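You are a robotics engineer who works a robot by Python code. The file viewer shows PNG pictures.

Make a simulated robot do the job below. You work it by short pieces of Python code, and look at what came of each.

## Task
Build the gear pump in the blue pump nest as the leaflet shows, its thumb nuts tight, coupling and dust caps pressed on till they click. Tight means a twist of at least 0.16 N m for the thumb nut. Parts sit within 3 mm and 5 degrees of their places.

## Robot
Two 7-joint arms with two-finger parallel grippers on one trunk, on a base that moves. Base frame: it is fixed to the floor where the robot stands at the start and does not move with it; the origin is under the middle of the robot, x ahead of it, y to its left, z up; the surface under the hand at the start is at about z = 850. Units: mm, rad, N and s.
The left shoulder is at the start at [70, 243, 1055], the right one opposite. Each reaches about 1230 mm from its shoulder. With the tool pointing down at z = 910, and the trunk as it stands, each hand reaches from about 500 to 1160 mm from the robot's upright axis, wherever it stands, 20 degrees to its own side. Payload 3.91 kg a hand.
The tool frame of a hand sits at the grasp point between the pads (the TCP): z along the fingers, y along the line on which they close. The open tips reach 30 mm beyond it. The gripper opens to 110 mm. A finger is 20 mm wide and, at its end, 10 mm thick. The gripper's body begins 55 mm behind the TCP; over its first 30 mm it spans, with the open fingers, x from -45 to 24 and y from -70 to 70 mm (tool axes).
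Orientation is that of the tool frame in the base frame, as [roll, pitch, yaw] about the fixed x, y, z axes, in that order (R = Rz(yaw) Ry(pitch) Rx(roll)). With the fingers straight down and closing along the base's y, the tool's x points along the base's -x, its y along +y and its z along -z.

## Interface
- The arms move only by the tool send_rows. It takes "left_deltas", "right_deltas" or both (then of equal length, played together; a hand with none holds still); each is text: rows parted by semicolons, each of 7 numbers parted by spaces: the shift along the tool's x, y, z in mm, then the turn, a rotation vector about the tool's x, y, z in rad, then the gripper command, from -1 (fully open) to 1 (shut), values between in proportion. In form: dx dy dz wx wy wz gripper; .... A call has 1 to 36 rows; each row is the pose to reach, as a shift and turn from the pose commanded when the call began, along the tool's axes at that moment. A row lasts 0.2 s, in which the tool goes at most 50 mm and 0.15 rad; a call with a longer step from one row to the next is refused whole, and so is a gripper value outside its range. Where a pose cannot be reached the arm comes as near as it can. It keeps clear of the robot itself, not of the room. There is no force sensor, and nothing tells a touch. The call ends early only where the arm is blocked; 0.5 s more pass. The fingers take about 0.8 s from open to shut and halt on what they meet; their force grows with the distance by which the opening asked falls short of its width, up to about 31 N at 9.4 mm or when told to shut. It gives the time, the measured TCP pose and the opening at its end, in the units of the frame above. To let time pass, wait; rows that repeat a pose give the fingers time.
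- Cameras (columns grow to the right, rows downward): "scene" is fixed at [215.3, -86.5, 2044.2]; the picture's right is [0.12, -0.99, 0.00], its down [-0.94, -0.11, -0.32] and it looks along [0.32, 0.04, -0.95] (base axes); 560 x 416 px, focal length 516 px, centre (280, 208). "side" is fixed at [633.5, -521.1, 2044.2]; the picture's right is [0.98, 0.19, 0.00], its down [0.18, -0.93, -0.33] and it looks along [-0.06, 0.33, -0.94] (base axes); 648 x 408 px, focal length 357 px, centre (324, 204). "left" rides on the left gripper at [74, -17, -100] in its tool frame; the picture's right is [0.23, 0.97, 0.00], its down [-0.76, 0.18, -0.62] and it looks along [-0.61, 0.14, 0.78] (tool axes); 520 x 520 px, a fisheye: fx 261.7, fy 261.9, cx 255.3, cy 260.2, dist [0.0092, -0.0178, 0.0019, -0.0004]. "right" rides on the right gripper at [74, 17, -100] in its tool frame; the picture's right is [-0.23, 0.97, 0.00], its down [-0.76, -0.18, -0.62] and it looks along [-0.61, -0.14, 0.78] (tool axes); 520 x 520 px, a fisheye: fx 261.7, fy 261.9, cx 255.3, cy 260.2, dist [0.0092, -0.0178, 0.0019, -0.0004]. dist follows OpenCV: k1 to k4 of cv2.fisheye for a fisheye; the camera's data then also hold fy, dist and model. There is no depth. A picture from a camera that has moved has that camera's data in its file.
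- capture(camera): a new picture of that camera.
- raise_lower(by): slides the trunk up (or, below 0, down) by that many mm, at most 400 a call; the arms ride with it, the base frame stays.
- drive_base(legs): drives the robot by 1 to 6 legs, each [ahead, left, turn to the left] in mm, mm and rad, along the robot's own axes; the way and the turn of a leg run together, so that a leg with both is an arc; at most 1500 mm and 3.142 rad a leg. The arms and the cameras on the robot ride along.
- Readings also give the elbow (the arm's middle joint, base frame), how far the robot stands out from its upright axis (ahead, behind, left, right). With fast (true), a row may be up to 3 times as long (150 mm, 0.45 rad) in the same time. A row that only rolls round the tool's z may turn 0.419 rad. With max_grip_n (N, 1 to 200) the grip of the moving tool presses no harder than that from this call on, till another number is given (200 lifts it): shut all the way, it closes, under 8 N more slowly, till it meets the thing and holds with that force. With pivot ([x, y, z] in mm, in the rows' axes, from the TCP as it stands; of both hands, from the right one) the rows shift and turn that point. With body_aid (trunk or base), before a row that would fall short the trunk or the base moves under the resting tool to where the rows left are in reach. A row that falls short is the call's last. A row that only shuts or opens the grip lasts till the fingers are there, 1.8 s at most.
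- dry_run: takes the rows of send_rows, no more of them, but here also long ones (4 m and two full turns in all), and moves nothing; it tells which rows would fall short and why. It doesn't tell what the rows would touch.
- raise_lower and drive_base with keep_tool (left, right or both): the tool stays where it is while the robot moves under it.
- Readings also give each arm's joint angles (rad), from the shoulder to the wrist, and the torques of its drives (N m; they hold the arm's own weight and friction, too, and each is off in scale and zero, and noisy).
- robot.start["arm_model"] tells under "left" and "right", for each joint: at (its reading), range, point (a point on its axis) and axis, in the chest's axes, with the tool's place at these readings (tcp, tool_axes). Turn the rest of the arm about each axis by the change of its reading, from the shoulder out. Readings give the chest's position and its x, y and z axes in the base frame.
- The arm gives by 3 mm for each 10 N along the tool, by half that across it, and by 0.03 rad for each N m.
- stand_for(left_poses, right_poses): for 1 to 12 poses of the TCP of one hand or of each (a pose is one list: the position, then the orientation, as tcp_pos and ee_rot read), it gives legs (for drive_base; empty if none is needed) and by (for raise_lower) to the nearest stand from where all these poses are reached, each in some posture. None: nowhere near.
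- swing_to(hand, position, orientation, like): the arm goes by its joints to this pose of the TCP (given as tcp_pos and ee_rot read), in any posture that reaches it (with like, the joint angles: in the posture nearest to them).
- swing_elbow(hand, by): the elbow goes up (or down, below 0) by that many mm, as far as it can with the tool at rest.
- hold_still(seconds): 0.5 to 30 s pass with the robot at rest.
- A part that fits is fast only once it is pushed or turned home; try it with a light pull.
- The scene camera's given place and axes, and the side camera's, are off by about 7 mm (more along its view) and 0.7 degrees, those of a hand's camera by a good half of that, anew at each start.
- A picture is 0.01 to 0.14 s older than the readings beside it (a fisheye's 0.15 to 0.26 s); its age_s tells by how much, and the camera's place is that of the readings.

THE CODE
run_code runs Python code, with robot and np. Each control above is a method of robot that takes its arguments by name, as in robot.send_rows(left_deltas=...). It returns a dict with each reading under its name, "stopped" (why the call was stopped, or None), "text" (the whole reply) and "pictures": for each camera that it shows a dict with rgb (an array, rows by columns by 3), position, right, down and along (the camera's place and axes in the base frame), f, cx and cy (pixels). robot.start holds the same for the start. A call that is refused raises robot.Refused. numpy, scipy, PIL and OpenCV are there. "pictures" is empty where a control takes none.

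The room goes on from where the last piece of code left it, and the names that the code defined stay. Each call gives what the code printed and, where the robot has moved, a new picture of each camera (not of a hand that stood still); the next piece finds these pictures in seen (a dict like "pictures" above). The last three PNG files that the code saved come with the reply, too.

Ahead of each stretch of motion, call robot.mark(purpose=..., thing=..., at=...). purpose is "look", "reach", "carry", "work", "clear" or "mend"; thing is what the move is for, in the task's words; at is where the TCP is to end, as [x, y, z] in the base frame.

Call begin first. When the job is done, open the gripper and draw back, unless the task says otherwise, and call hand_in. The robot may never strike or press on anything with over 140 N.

Request:
begin()

```text
The code runs in /workdir/runs/start0.
time: 0.0
left_tcp_pos: [851.2, 355.9, 1115.3]
left_ee_rot: [-3.141, -0.002, 3.141]
left_grip_width: 110.0
left_joint angles: [1.639, 0.81, -1.171, 1.484, 1.573, -2.016, 0.682]
left_joint torques: [31.16, -3.42, 19.5, 2.06, -0.03, -0.09, 0.28]
left_elbow: [464.5, 612.8, 1097.4]
right_tcp_pos: [761.8, -198.5, 1104.7]
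right_ee_rot: [-3.141, 0.0, -3.141]
right_grip_width: 110.0
right_joint angles: [1.602, 0.717, -1.131, 1.754, -1.464, 2.014, -2.079]
right_joint torques: [41.86, -0.49, 16.28, -1.96, -0.46, -0.03, 0.51]
right_elbow: [500.7, -575.8, 1081.4]
trunk travel left (down, up): [-500.0, 440.0]
robot x, y, heading: [1.0, 0.3, 0.0]
stands out: [918.0, 270.0, 706.0, 668.0]
chest position: [10.6, 0.2, 1053.8]
chest axes: [[0.9999, 0.0, -0.0106], [0.0, 1.0, -0.0007], [0.0106, 0.0007, 0.9999]]
at 0 s; pictures: scene, right, left, side
```

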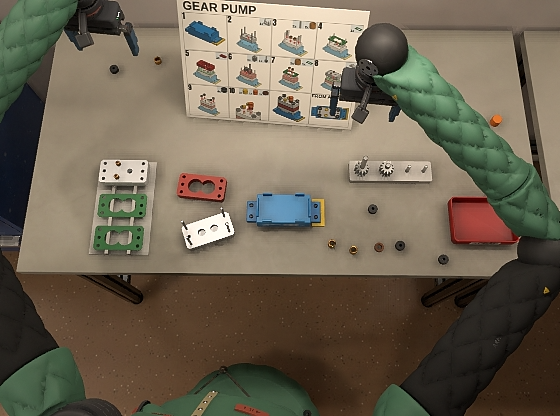

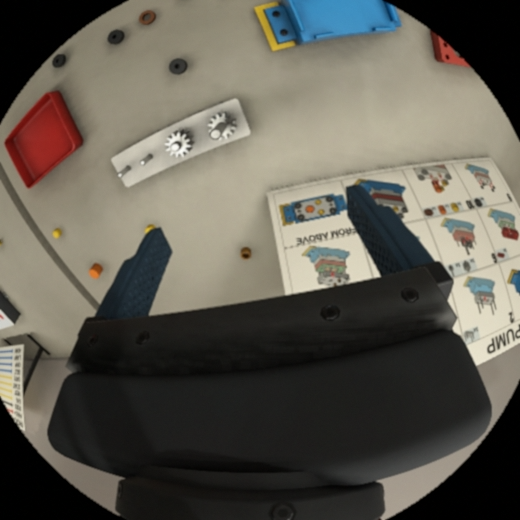

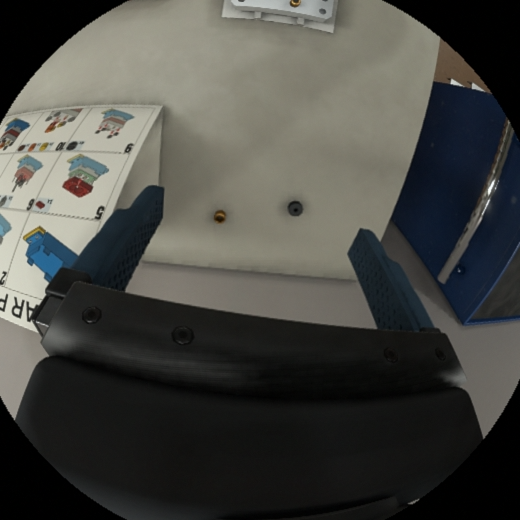

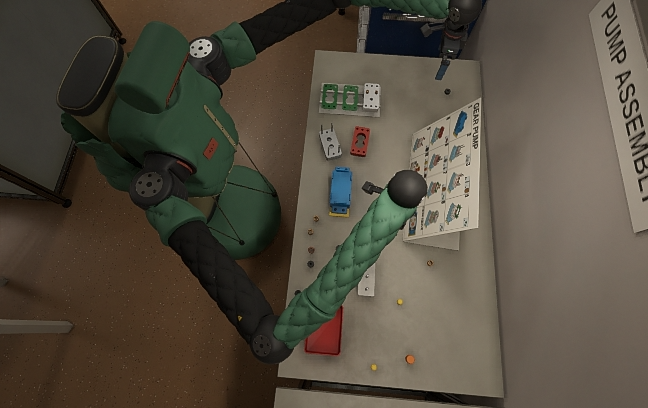

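```python
import numpy as np, cv2
from PIL import Image
print(robot.start.keys())
P=robot.start['pictures']
for k,v in P.items():
    print(k,{a:(b if a!='rgb' else b.shape) for a,b in v.items()})
print(robot.start['arm_model'])
def crop(pic,x0,y0,x1,y1,s,name,rot=0):
    im=Image.fromarray(pic['rgb'] if isinstance(pic,dict) else pic).crop((x0,y0,x1,y1)).resize((int((x1-x0)*s),int((y1-y0)*s)),Image.LANCZOS)
    if rot: im=im.rotate(rot,expand=True)
    im.save(name)
crop(P['scene'],170,0,390,135,6,'a.png')
crop(P['scene'],80,140,340,270,5,'b.png')
crop(P['scene'],310,100,540,280,5,'c.png')
```

```text
dict_keys(['stopped', 'text', 'time', 'left_tcp_pos', 'left_ee_rot', 'left_grip_width', 'left_joint angles', 'left_joint torques', 'left_elbow', 'right_tcp_pos', 'right_ee_rot', 'right_grip_width', 'right_joint angles', 'right_joint torques', 'right_elbow', 'trunk travel left (down, up)', 'robot x, y, heading', 'stands out', 'chest position', 'chest axes', 'pictures', 'arm_model'])
scene {'position': array([ 215.3,  -86.5, 2044.2]), 'right': array([ 0.1207, -0.9927,  0.    ]), 'down': array([-0.9395, -0.1143, -0.323 ]), 'along': array([ 0.3207,  0.039 , -0.9464]), 'f': 516.5, 'cx': 280.0, 'cy': 208.0, 'age_s': 0.045, 'rgb': (416, 560, 3)}
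right {'position': array([ 687.1, -180.9, 1206.8]), 'right': array([ 0.2281,  0.9737, -0.0019]), 'down': array([ 0.7624, -0.1773,  0.6224]), 'along': array([ 0.6056, -0.1433, -0.7827]), 'f': 261.7, 'cx': 255.3, 'cy': 260.2, 'fy': 261.9, 'dist': array([ 0.0092, -0.0178,  0.0019, -0.0004]), 'model': 'fisheye', 'age_s': 0.225, 'rgb': (520, 520, 3)}
left {'position': array([ 778.2,  339.1, 1214.1]), 'right': array([-0.2281,  0.9737, -0.001 ]), 'down': array([0.7623, 0.1792, 0.6219]), 'along': array([ 0.6057,  0.1412, -0.7831]), 'f': 261.7, 'cx': 255.3, 'cy': 260.2, 'fy': 261.9, 'dist': array([ 0.0092, -0.0178,  0.0019, -0.0004]), 'model': 'fisheye', 'age_s': 0.207, 'rgb': (520, 520, 3)}
side {'position': array([ 633.5, -521.1, 2044.2]), 'right': array([0.9822, 0.188 , 0.    ]), 'down': array([ 0.1774, -0.9266, -0.3317]), 'along': array([-0.0624,  0.3258, -0.9434]), 'f': 357.3, 'cx': 324.0, 'cy': 204.0, 'age_s': 0.036, 'rgb': (408, 648, 3)}
{'left': {'at': [1.63904, 0.81001, -1.17112, 1.48283, 1.57341, -2.01498, 0.6819], 'range': [[-1.15192, 2.96706], [-0.40143, 2.56563], [-2.56563, 2.56563], [0.03491, 2.51327], [-2.86234, 2.86234], [-2.00713, 2.00713], [-3.00197, 3.00197]], 'point': [[58.8, 155.1, 1.5], [58.8, 241.8, 1.6], [170.3, 359.3, 10.5], [454.1, 609.8, 47.6], [588.1, 547.7, 118.9], [823.1, 354.4, 269.3], [824.2, 354.5, 214.3]], 'axis': [[0.0, -1.0, -0.0007], [-0.0788, -0.0007, 0.9969], [-0.6874, -0.7242, -0.0549], [0.3535, -0.2676, -0.8963], [-0.6924, 0.5694, -0.4431], [-0.6299, -0.7766, -0.0137], [-0.0201, -0.0013, 0.9998]], 'slides': [False, False, False, False, False, False, False], 'tcp': [826.9, 354.7, 79.4], 'tool_axes': [[-0.9998, -0.0003, -0.0202], [-0.0003, 1.0, 0.0013], [0.0201, 0.0013, -0.9998]]}, 'right': {'at': [1.60274, 0.7182, -1.13132, 1.75388, -1.46433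, 2.01359, -2.07816], 'range': [[-1.15192, 2.96706], [-0.40143, 2.56563], [-2.56563, 2.56563], [0.03491, 2.51327], [-2.86234, 2.86234], [-2.00713, 2.00713], [-3.00197, 3.00197]], 'point': [[58.8, -156.6, 1.3], [58.8, -243.2, 1.2], [180.9, -350.0, 6.3], [487.1, -573.8, 35.0], [587.2, -467.1, 109.1], [733.3, -199.1, 257.6], [734.4, -199.1, 202.6]], 'axis': [[0.0, -1.0, -0.0007], [0.0424, 0.0007, -0.9991], [0.7523, -0.658, 0.0315], [-0.3181, -0.321, 0.8921], [0.4303, 0.7896, 0.4375], [-0.8738, 0.4859, -0.0176], [0.0203, 0.0002, -0.9998]], 'slides': [False, False, False, False, False, False, False], 'tcp': [737.1, -199.0, 67.6], 'tool_axes': [[-0.9998, 0.0, -0.0203], [0.0, 1.0, 0.0002], [0.0203, 0.0002, -0.9998]]}}
at 0 s; pictures: a.png, b.png, c.png
```

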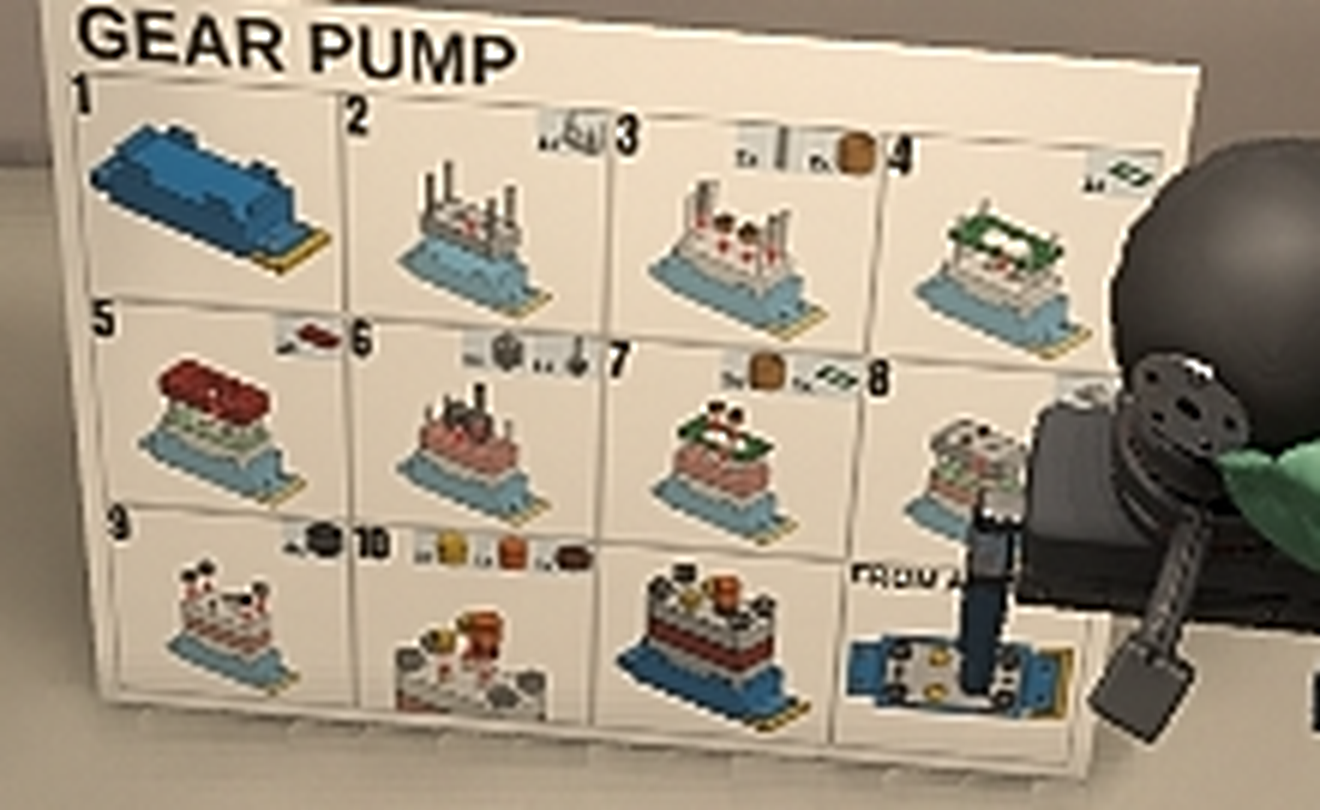

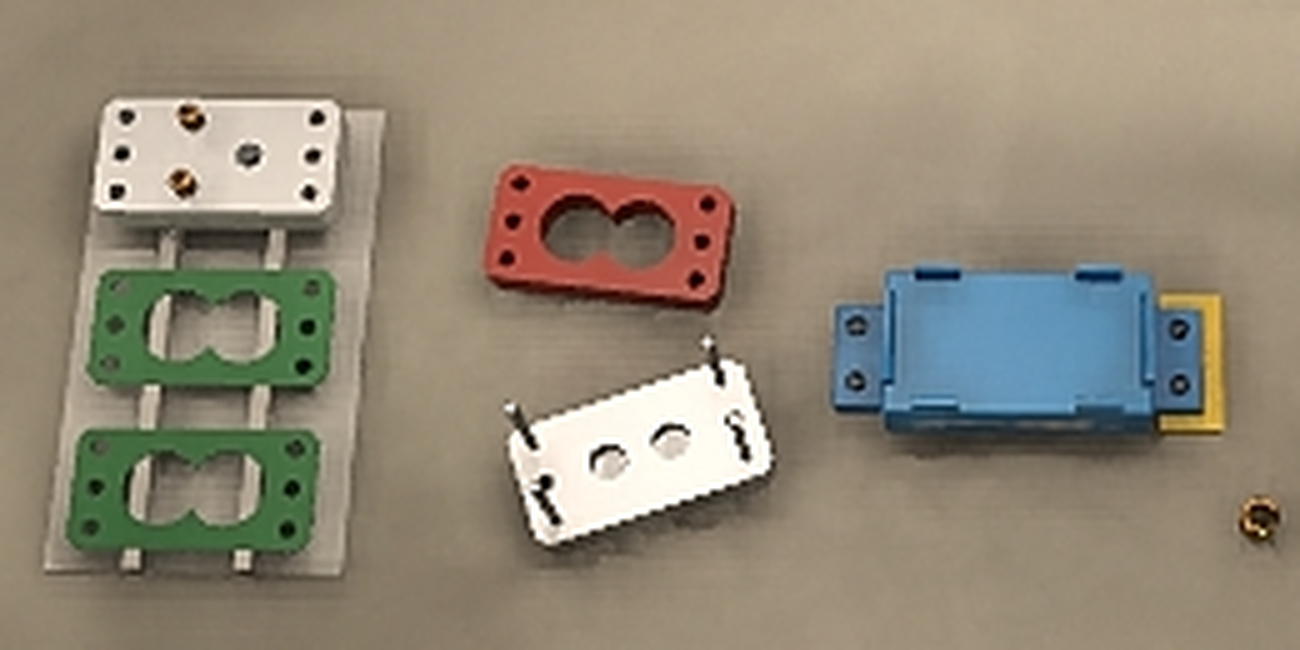

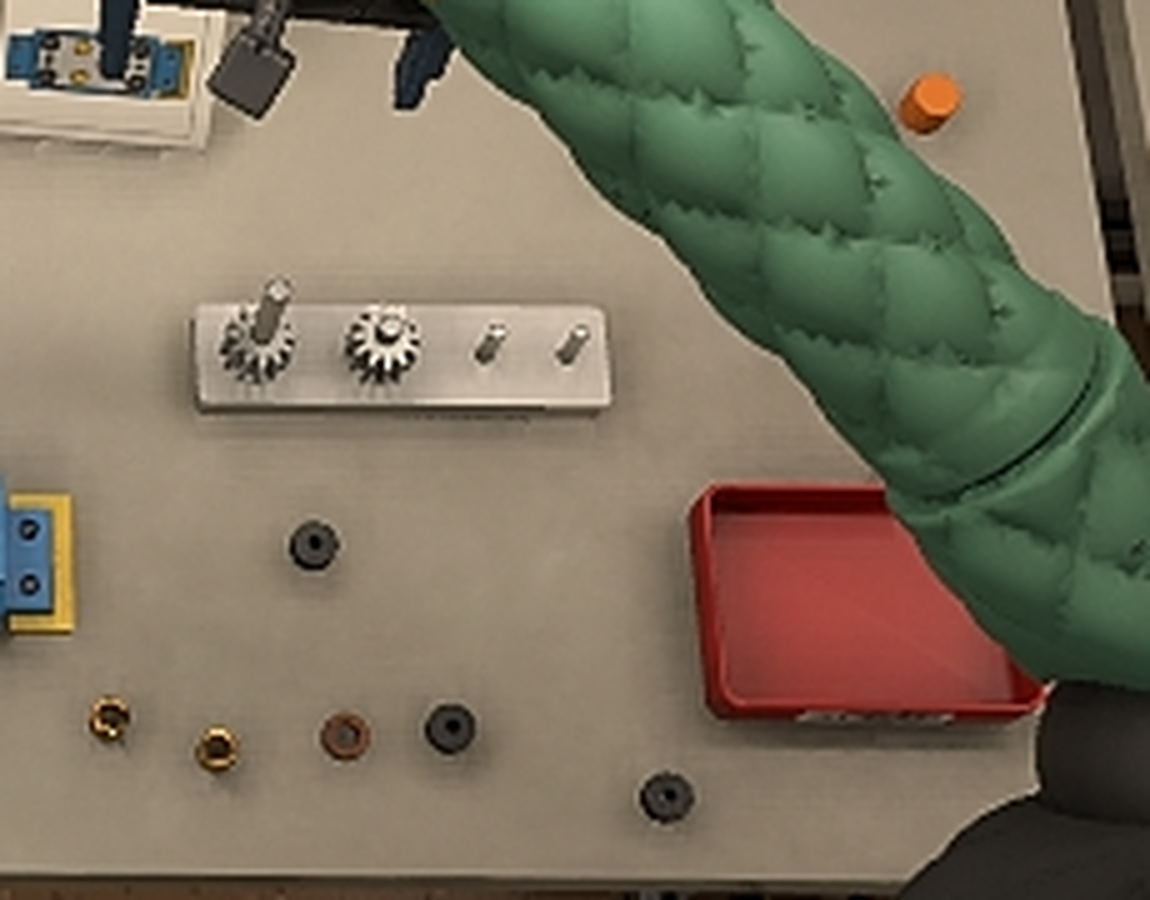

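```python
crop(P['right'],260,140,520,380,5,'a.png',180)
crop(P['left'],0,90,180,340,5,'b.png',180)
crop(P['side'],270,40,520,408,3.5,'c.png',90)
```

```text
at 0 s; pictures: a.png, b.png, c.png
```

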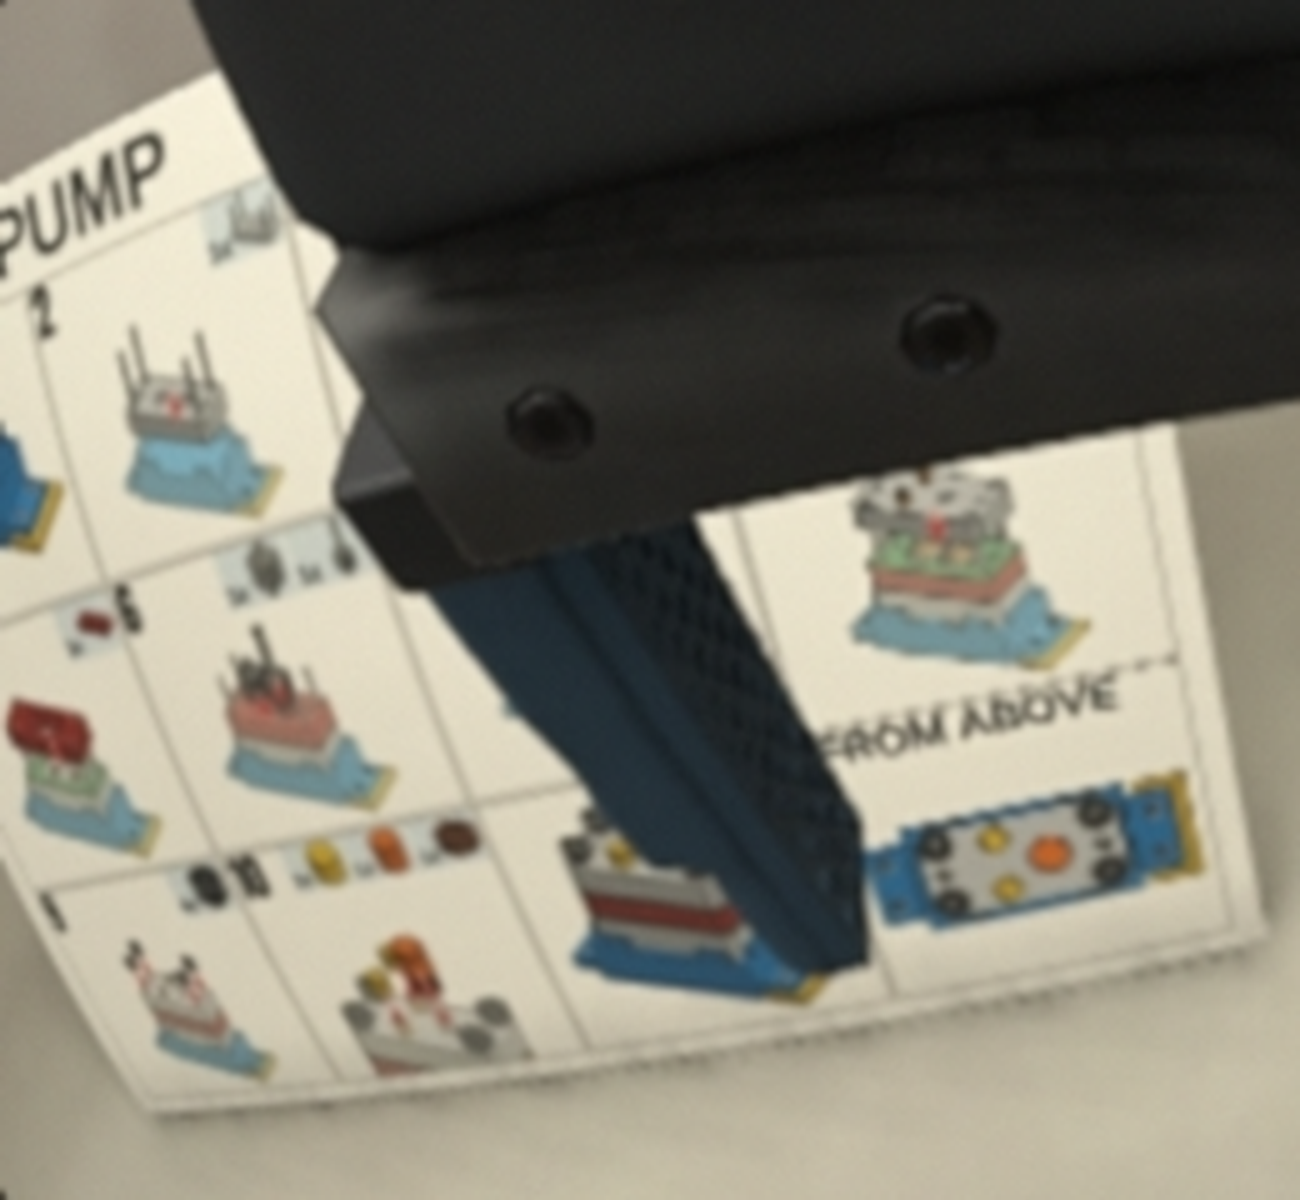

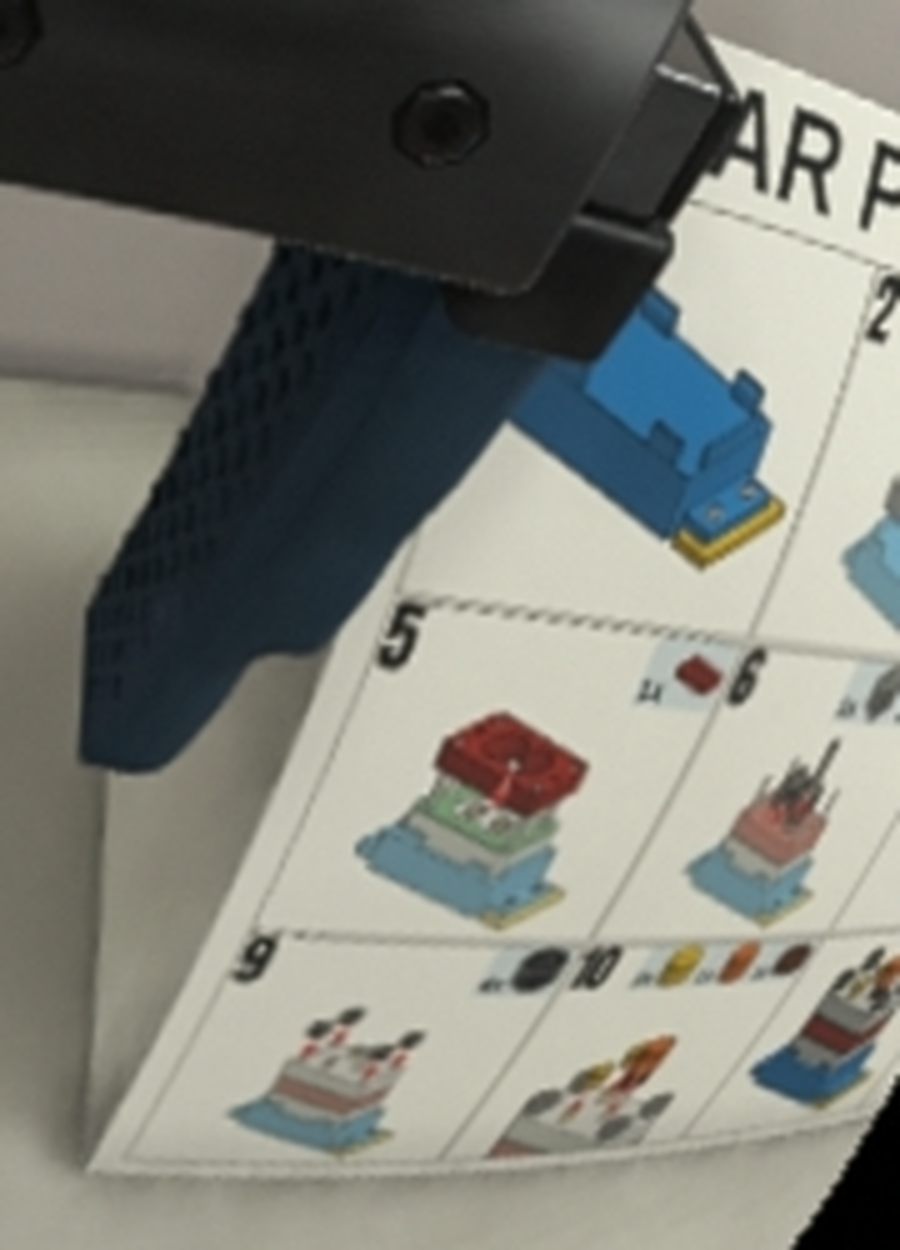

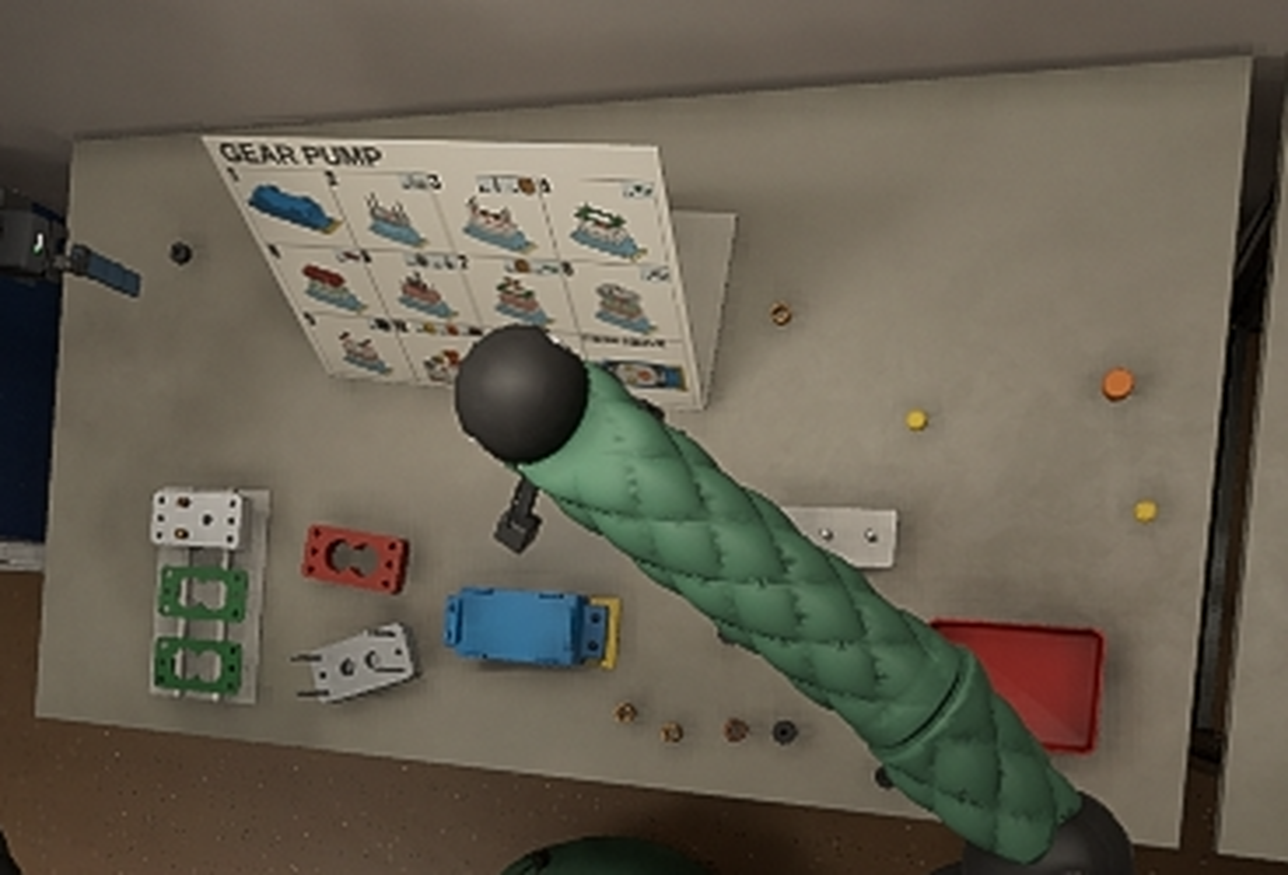

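```python
from scipy.spatial.transform import Rotation as Rot
from scipy.optimize import least_squares
import pickle, copy
def camR(p):
    R=np.array([p['right'],p['down'],p['along']],float).T
    u,s,vt=np.linalg.svd(R); return u@vt
def proj(p,X):
    X=np.asarray(X,float); sh=X.shape[:-1]; X=X.reshape(-1,3)
    c=(X-p['position'])@camR(p)
    if p.get('model')=='fisheye':
        r=np.hypot(c[:,0],c[:,1]); th=np.arctan2(r,c[:,2]); k=p['dist']
        td=th*(1+k[0]*th**2+k[1]*th**4+k[2]*th**6+k[3]*th**8)
        s=td/np.maximum(r,1e-9)
        uv=np.stack([p['f']*c[:,0]*s+p['cx'],p['fy']*c[:,1]*s+p['cy']],1)
    else:
        uv=np.stack([p['f']*c[:,0]/c[:,2]+p['cx'],p['f']*c[:,1]/c[:,2]+p['cy']],1)
    return uv.reshape(sh+(2,))
def ray(p,uv):
    uv=np.asarray(uv,float); sh=uv.shape[:-1]; uv=uv.reshape(-1,2)
    x=(uv[:,0]-p['cx'])/p['f']; y=(uv[:,1]-p['cy'])/p.get('fy',p['f'])
    if p.get('model')=='fisheye':
        td=np.hypot(x,y); th=td.copy(); k=p['dist']
        for _ in range(12):
            f=th*(1+k[0]*th**2+k[1]*th**4+k[2]*th**6+k[3]*th**8)-td
            df=1+3*k[0]*th**2+5*k[1]*th**4+7*k[2]*th**6+9*k[3]*th**8
            th-=f/df
        s=np.sin(th)/np.maximum(td,1e-9)
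        c=np.stack([x*s,y*s,np.cos(th)],1)
    else:
        c=np.stack([x,y,np.ones_like(x)],1); c/=np.linalg.norm(c,axis=1)[:,None]
    return (c@camR(p).T).reshape(sh+(3,))
def onz(p,uv,z):
    d=ray(p,uv); t=(z-p['position'][2])/d[...,2]
    return p['position']+d*t[...,None]
def tri(obs):
    A=np.zeros((3,3)); b=np.zeros(3)
    for p,uv in obs:
        d=ray(p,uv); M=np.eye(3)-np.outer(d,d); A+=M; b+=M@p['position']
    X=np.linalg.solve(A,b)
    return X,[np.round(proj(p,X)-np.array(uv),1) for p,uv in obs]
def ortho(p,xc,yc,z,hx,hy,s,name=None,grid=10,lab=50):
    # top view: up=+x, left=+y
    W=int(2*hy*s); H=int(2*hx*s)
    jj,ii=np.meshgrid(np.arange(W),np.arange(H))
    X=np.stack([xc+hx-(ii+.5)/s, yc+hy-(jj+.5)/s, np.full(ii.shape,z)],-1)
    uv=proj(p,X).astype(np.float32)
    im=cv2.remap(p['rgb'],uv[...,0],uv[...,1],cv2.INTER_CUBIC)
    if grid:
        ov=im.copy()
        for x in np.arange(np.ceil((xc-hx)/grid)*grid,xc+hx,grid):
            i=int(round((xc+hx-x)*s-.5)); cv2.line(ov,(0,i),(W,i),(0,255,255),1)
        for y in np.arange(np.ceil((yc-hy)/grid)*grid,yc+hy,grid):
            j=int(round((yc+hy-y)*s-.5)); cv2.line(ov,(j,0),(j,H),(0,255,255),1)
        im=cv2.addWeighted(im,.75,ov,.25,0)
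        for x in np.arange(np.ceil((xc-hx)/lab)*lab,xc+hx,lab):
            cv2.putText(im,'%d'%x,(2,int((xc+hx-x)*s)+4),0,.45,(255,255,0),1,cv2.LINE_AA)
        for y in np.arange(np.ceil((yc-hy)/lab)*lab,yc+hy,lab):
            cv2.putText(im,'%d'%y,(int((yc+hy-y)*s)-14,12),0,.45,(255,255,0),1,cv2.LINE_AA)
    if name: Image.fromarray(im).save(name)
    return im
ortho(P['scene'],700,-100,850,350,650,1.2,'a.png',50,100)
ortho(P['side'],700,-100,850,350,650,1.2,'b.png',50,100)
ortho(P['right'],700,-100,850,350,650,1.2,'c.png',50,100)
r=robot.capture(camera='scene'); print(r.keys()); 
print(np.abs(r['pictures']['scene']['rgb'].astype(int)-P['scene']['rgb']).mean())
```

```text
dict_keys(['stopped', 'text', 'taken', 'pictures'])
0.7958991529304029
at 0 s; pictures: a.png, b.png, c.png
```

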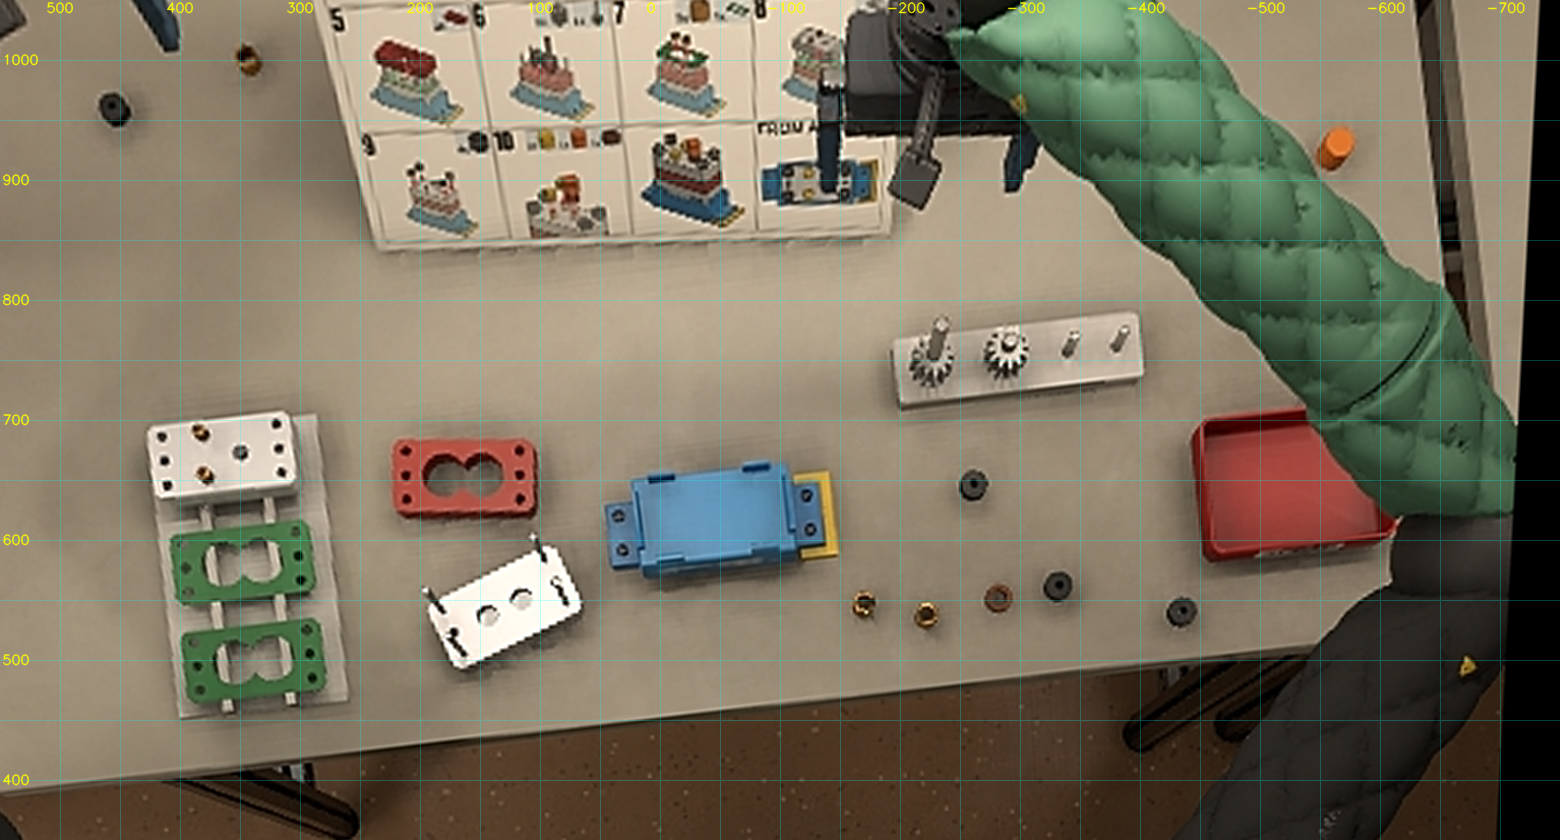

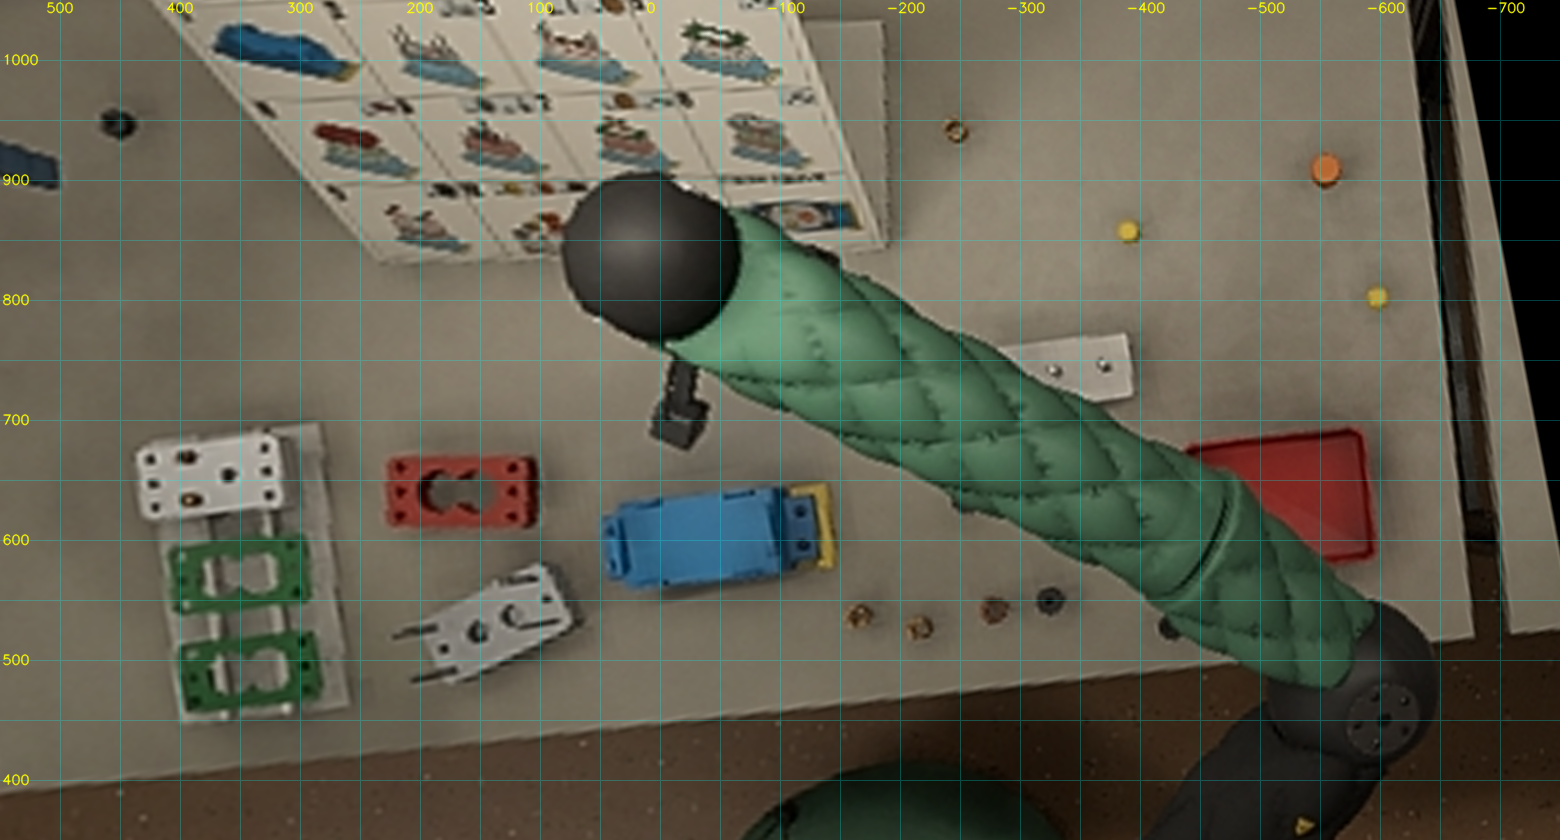

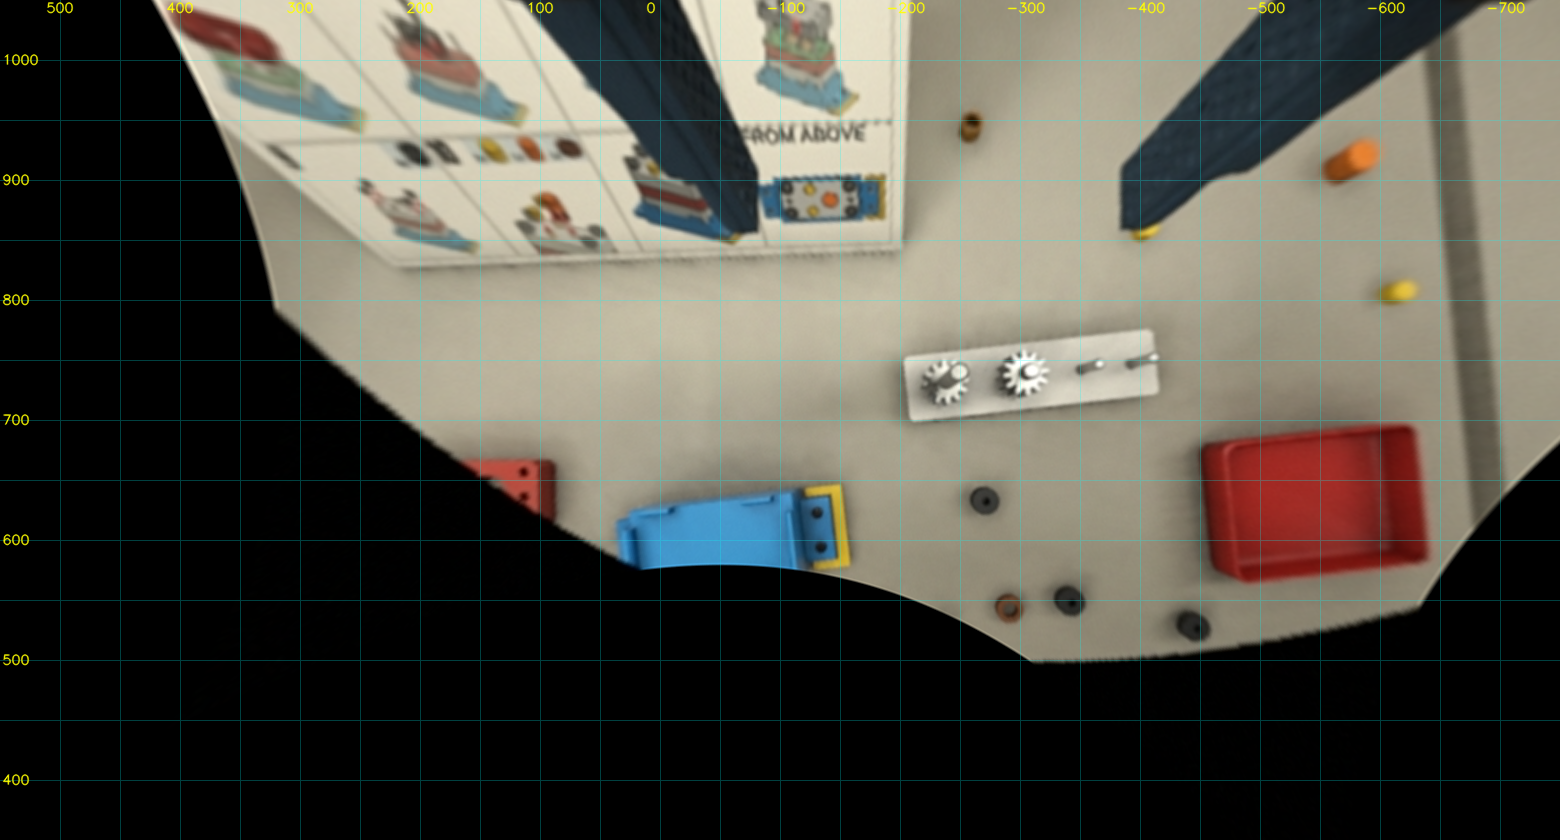

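```python
def Rdown(yaw,tx=0,ty=0):
    # tool pointing down, tool x at heading yaw; tx,ty small tilts about base x,y
    return Rot.from_rotvec([tx,ty,0]).as_matrix()@Rot.from_euler('xyz',[np.pi,0,yaw]).as_matrix()
def meas(r,h): return np.array(r[h+'_tcp_pos'],float), Rot.from_euler('xyz',r[h+'_ee_rot']).as_matrix()
def decomp(R,near=np.pi):
    z=R[:,2]; ax=np.cross([0,0,-1],z); a=np.arcsin(min(1,np.linalg.norm(ax))); rv=ax/max(np.linalg.norm(ax),1e-12)*a
    R0=Rot.from_rotvec(-rv).as_matrix()@R; yaw=np.arctan2(R0[1,0],R0[0,0])
    yaw+=2*np.pi*np.round((near-yaw)/(2*np.pi)); return np.array([yaw,rv[0],rv[1]])
# commanded state: x y z yaw tx ty opening
cmd={h:np.r_[robot.start[h+'_tcp_pos'],np.pi,0,0,110.] for h in ('left','right')}
last={'r':robot.start}
LOG=[]; PICS=[]
def g_of(w): return float(np.clip(1-2*w/110.,-1,1))
def plan(h,wps,sm=0.5,start=None):
    # wps: dicts with any of p,x,y,z,yaw,tx,ty,w (opening), v (mm/s), om (rad/s), t (min s)
    q=(cmd[h] if start is None else start).copy(); Q=[q.copy()]; T=[0]
    for w in wps:
        q=q.copy()
        if 'p' in w: q[:len(w['p'])]=w['p']
        for i,k in enumerate(['x','y','z','yaw','tx','ty','w']):
            if k in w: q[i]=w[k]
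            if 'd'+k in w: q[i]+=w['d'+k]
        d=q-Q[-1]
        t=max(np.linalg.norm(d[:3])/w.get('v',210),np.linalg.norm(d[3:6])/w.get('om',0.68),w.get('t',0.01))
        Q.append(q); T.append(T[-1]+t)
    Q=np.array(Q); T=np.array(T)
    n=int(np.ceil((T[-1]+sm)/0.2-1e-6)); T=T*((n*0.2-sm)/T[-1])
    out=[]
    for i in range(1,n+1):
        ts=i*0.2-np.linspace(0,sm,21) if sm>0 else np.array([i*0.2])
        out.append([np.interp(ts,T,Q[:,k]).mean() for k in range(7)])
    out=np.array(out); out[-1]=Q[-1]; return out
def rows_txt(h,tr):
    p0=cmd[h][:3]; R0=Rdown(*cmd[h][3:6]); L=[]
    for q in tr:
        d=R0.T@(q[:3]-p0); rv=Rot.from_matrix(R0.T@Rdown(*q[3:6])).as_rotvec()
        L.append('%.3f %.3f %.3f %.5f %.5f %.5f %.4f'%(*d,*rv,g_of(q[6])))
    return '; '.join(L)
def mstate(h,r=None):
    r=r or last['r']; p,R=meas(r,h); return np.r_[p,decomp(R,cmd[h][3]),r[h+'_grip_width']]
def report(r,hs):
    for h in hs:
        m=mstate(h,r)
        print(h,'t=%.1f'%r['time'],'meas',np.round(m[:3],1),np.round(m[3:6],4),'w',m[6],'| m-c',np.round(m[:3]-cmd[h][:3],2),np.round(m[3:6]-cmd[h][3:6],4))
        print('   q',r[h+'_joint angles'],'tau',r[h+'_joint torques'])
    if r['stopped']: print('STOPPED',r['stopped'],r['text'])
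def send(quiet=False,dry=False,opts={},**trs):
    n=max(len(t) for t in trs.values())
    trs={h:np.vstack([t]+[t[-1:]]*(n-len(t))) for h,t in trs.items()}
    if dry:
        r=robot.dry_run(**{h+'_deltas':rows_txt(h,t if len(t)<=36 else t[np.linspace(0,len(t)-1,36).astype(int)]) for h,t in trs.items()}); print(n,'rows;',r['text']); return r
    for i in range(0,n,36):
        r=robot.send_rows(**{h+'_deltas':rows_txt(h,t[i:i+36]) for h,t in trs.items()},**opts)
        for h,t in trs.items(): cmd[h]=t[i:i+36][-1].copy()
        last['r']=r; LOG.append(({h:cmd[h].copy() for h in cmd},{k:v for k,v in r.items() if k!='pictures'}))
        if r['stopped']: break
    if not quiet or r['stopped']: report(r,trs.keys())
    return r
def go(h,*wps,sm=0.5,dry=False,quiet=False,**opts): return send(quiet=quiet,dry=dry,opts=opts,**{h:plan(h,wps,sm)})
def snap(cam,tag='',n=4):
    ps=[robot.capture(camera=cam)['pictures'][cam] for _ in range(n+1)][1:]
    p=dict(ps[-1]); p['rgb']=np.round(np.mean([q['rgb'] for q in ps],0)).astype(np.uint8); p['cam']=cam; p['tag']=tag
    if cam in cmd: p['state']=mstate(cam); p['cmd']=cmd[cam].copy()
    PICS.append(p); print('pic',len(PICS)-1,cam,tag); return p
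for c in ('scene','side','left','right'): snap(c,'start',n=8)
print(PICS[2]['position'],PICS[2]['right'],P['left']['position'])
go('left',dict(p=[660,290,1060],yaw=2.5),dict(p=[530,135,1000],yaw=1.97),dict(z=885),dict(z=960),dict(p=[600,-40,960],yaw=1.67),dict(z=915),dry=True)
S,D=PICS[0],PICS[1]
crop(S,170,200,245,260,16,'a.png'); crop(D,305,115,380,170,16,'b.png'); crop(S,440,190,530,255,12,'c.png')
```

```text
pic 0 scene start
pic 1 side start
pic 2 left start
pic 3 right start
[ 778.2  339.1 1214.1] [-0.2281  0.9737 -0.001 ] [ 778.2  339.1 1214.1]
23 rows; every row is in reach
at 0 s; pictures: scene, side, a.png, b.png, c.png
```

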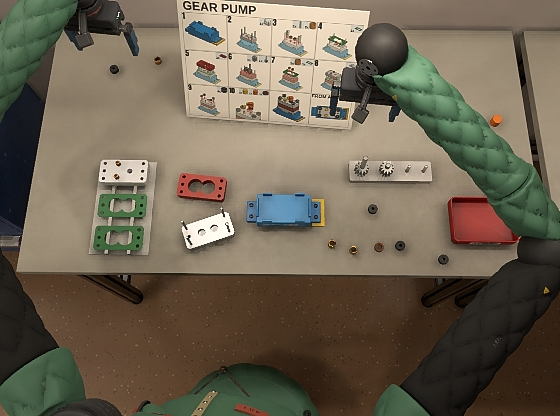

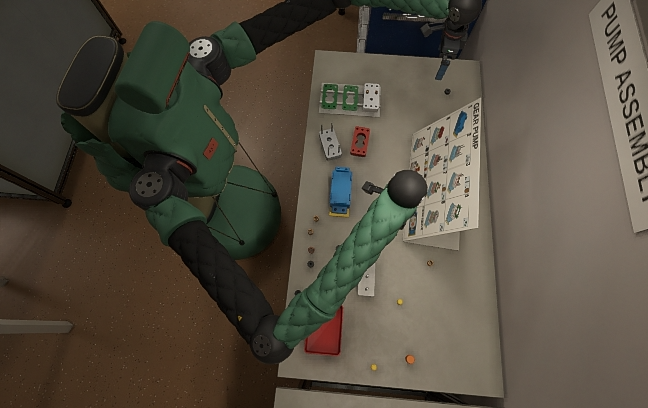

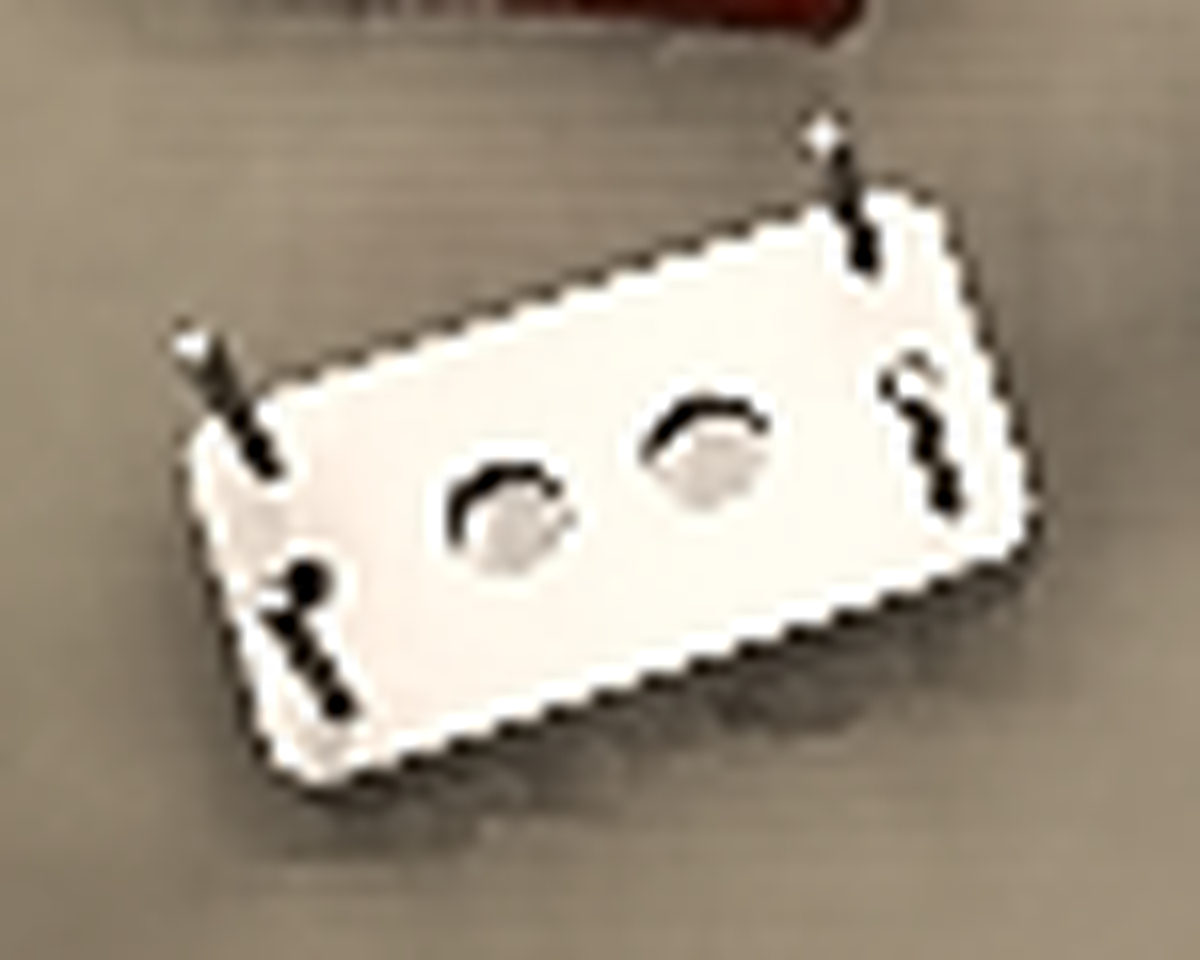

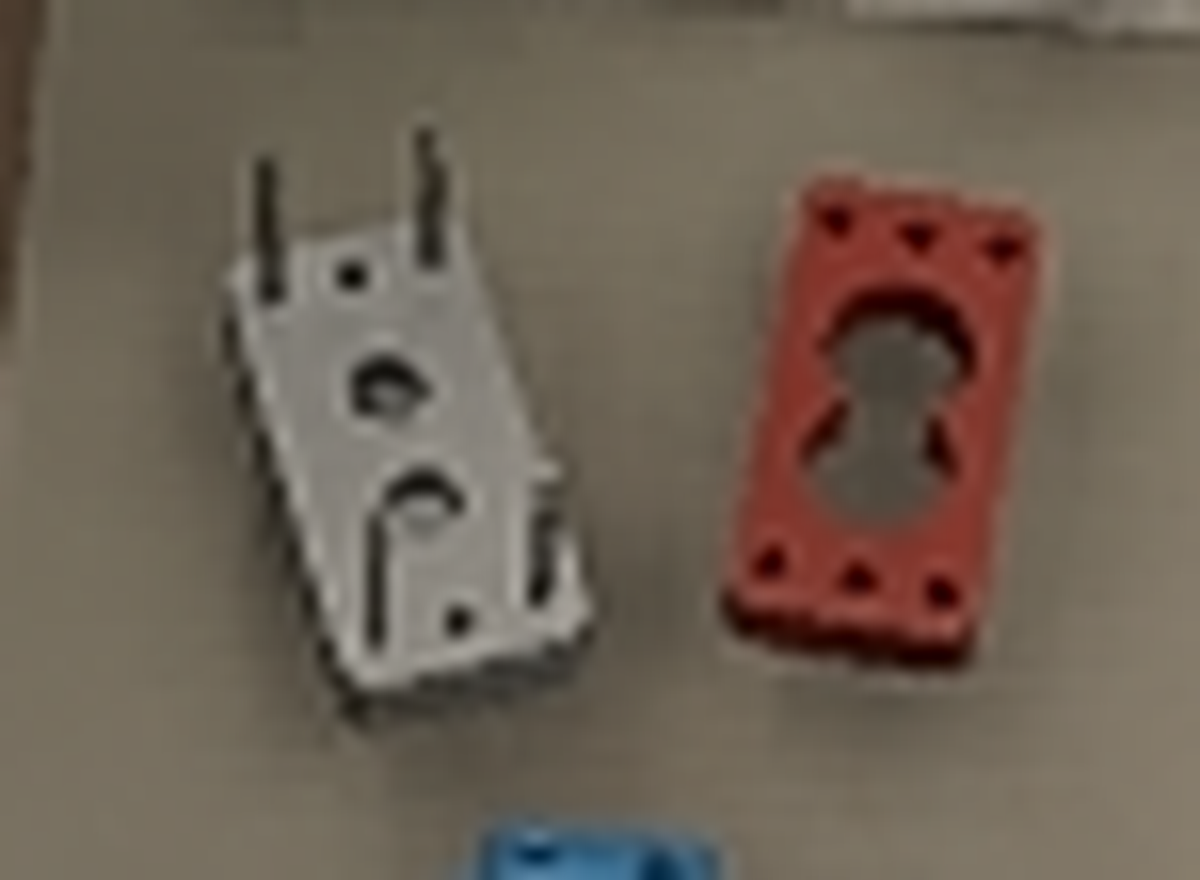

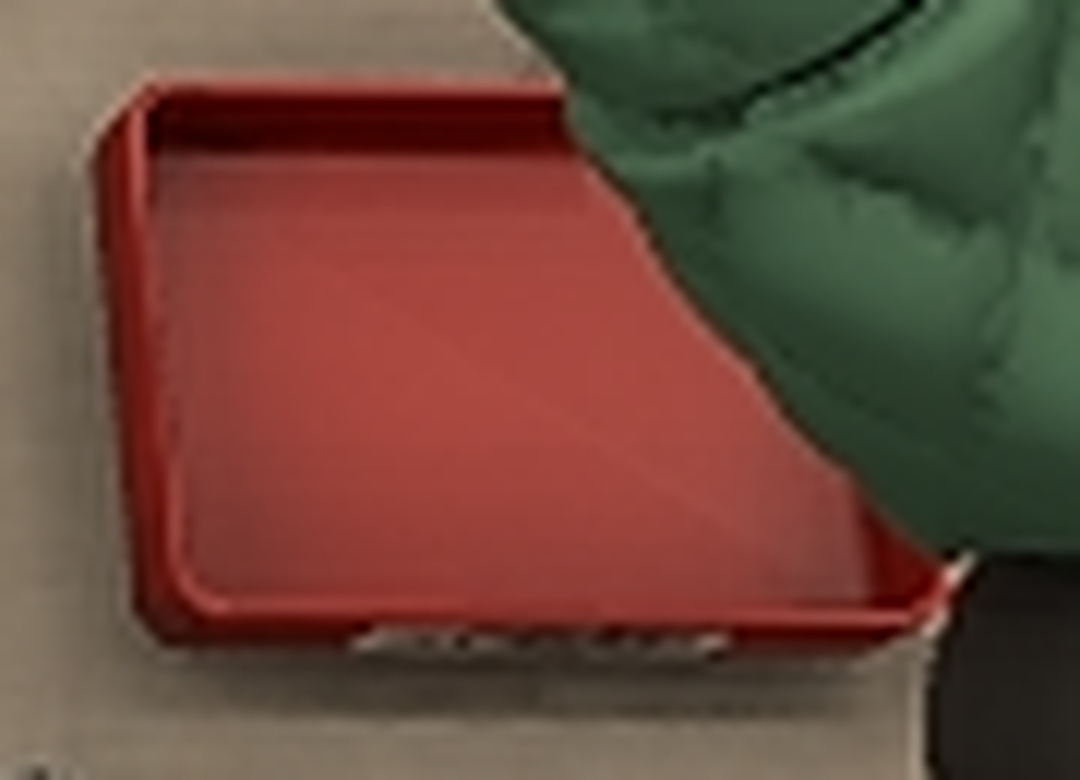

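```python
robot.mark(purpose='reach',thing='base plate',at=[530,135,885])
go('left',dict(p=[640,215,1035],yaw=2.45))
a=snap('left','way to base')
go('left',dict(p=[530,135,975],yaw=1.97,w=90))
b=snap('left','above base')
crop(a,0,0,520,340,2.6,'a.png'); crop(b,0,0,520,340,2.6,'b.png')
```

```text
left t=3.0 meas [ 638.6  213.4 1033.5] [ 2.452e+00 -1.700e-03 -1.200e-03] w 110.0 | m-c [-1.4 -1.6 -1.5] [ 0.002  -0.0017 -0.0012]
   q [1.74, 0.932, -1.405, 2.098, 1.805, -1.773, 0.511] tau [24.65, -6.62, 19.31, -3.57, 0.05, -0.06, 0.27]
pic 4 left way to base
left t=5.8 meas [528.2 135.3 976.6] [1.97   0.004  0.0034] w 90.6 | m-c [-1.8  0.3  1.6] [0.     0.004  0.0034]
   q [1.67, 0.852, -1.4, 2.342, 1.784, -1.703, 0.337] tau [23.44, -3.43, 17.18, -3.24, 0.07, 0.02, 0.24]
pic 5 left above base
at 6 s; pictures: scene, left, side, a.png, b.png
```

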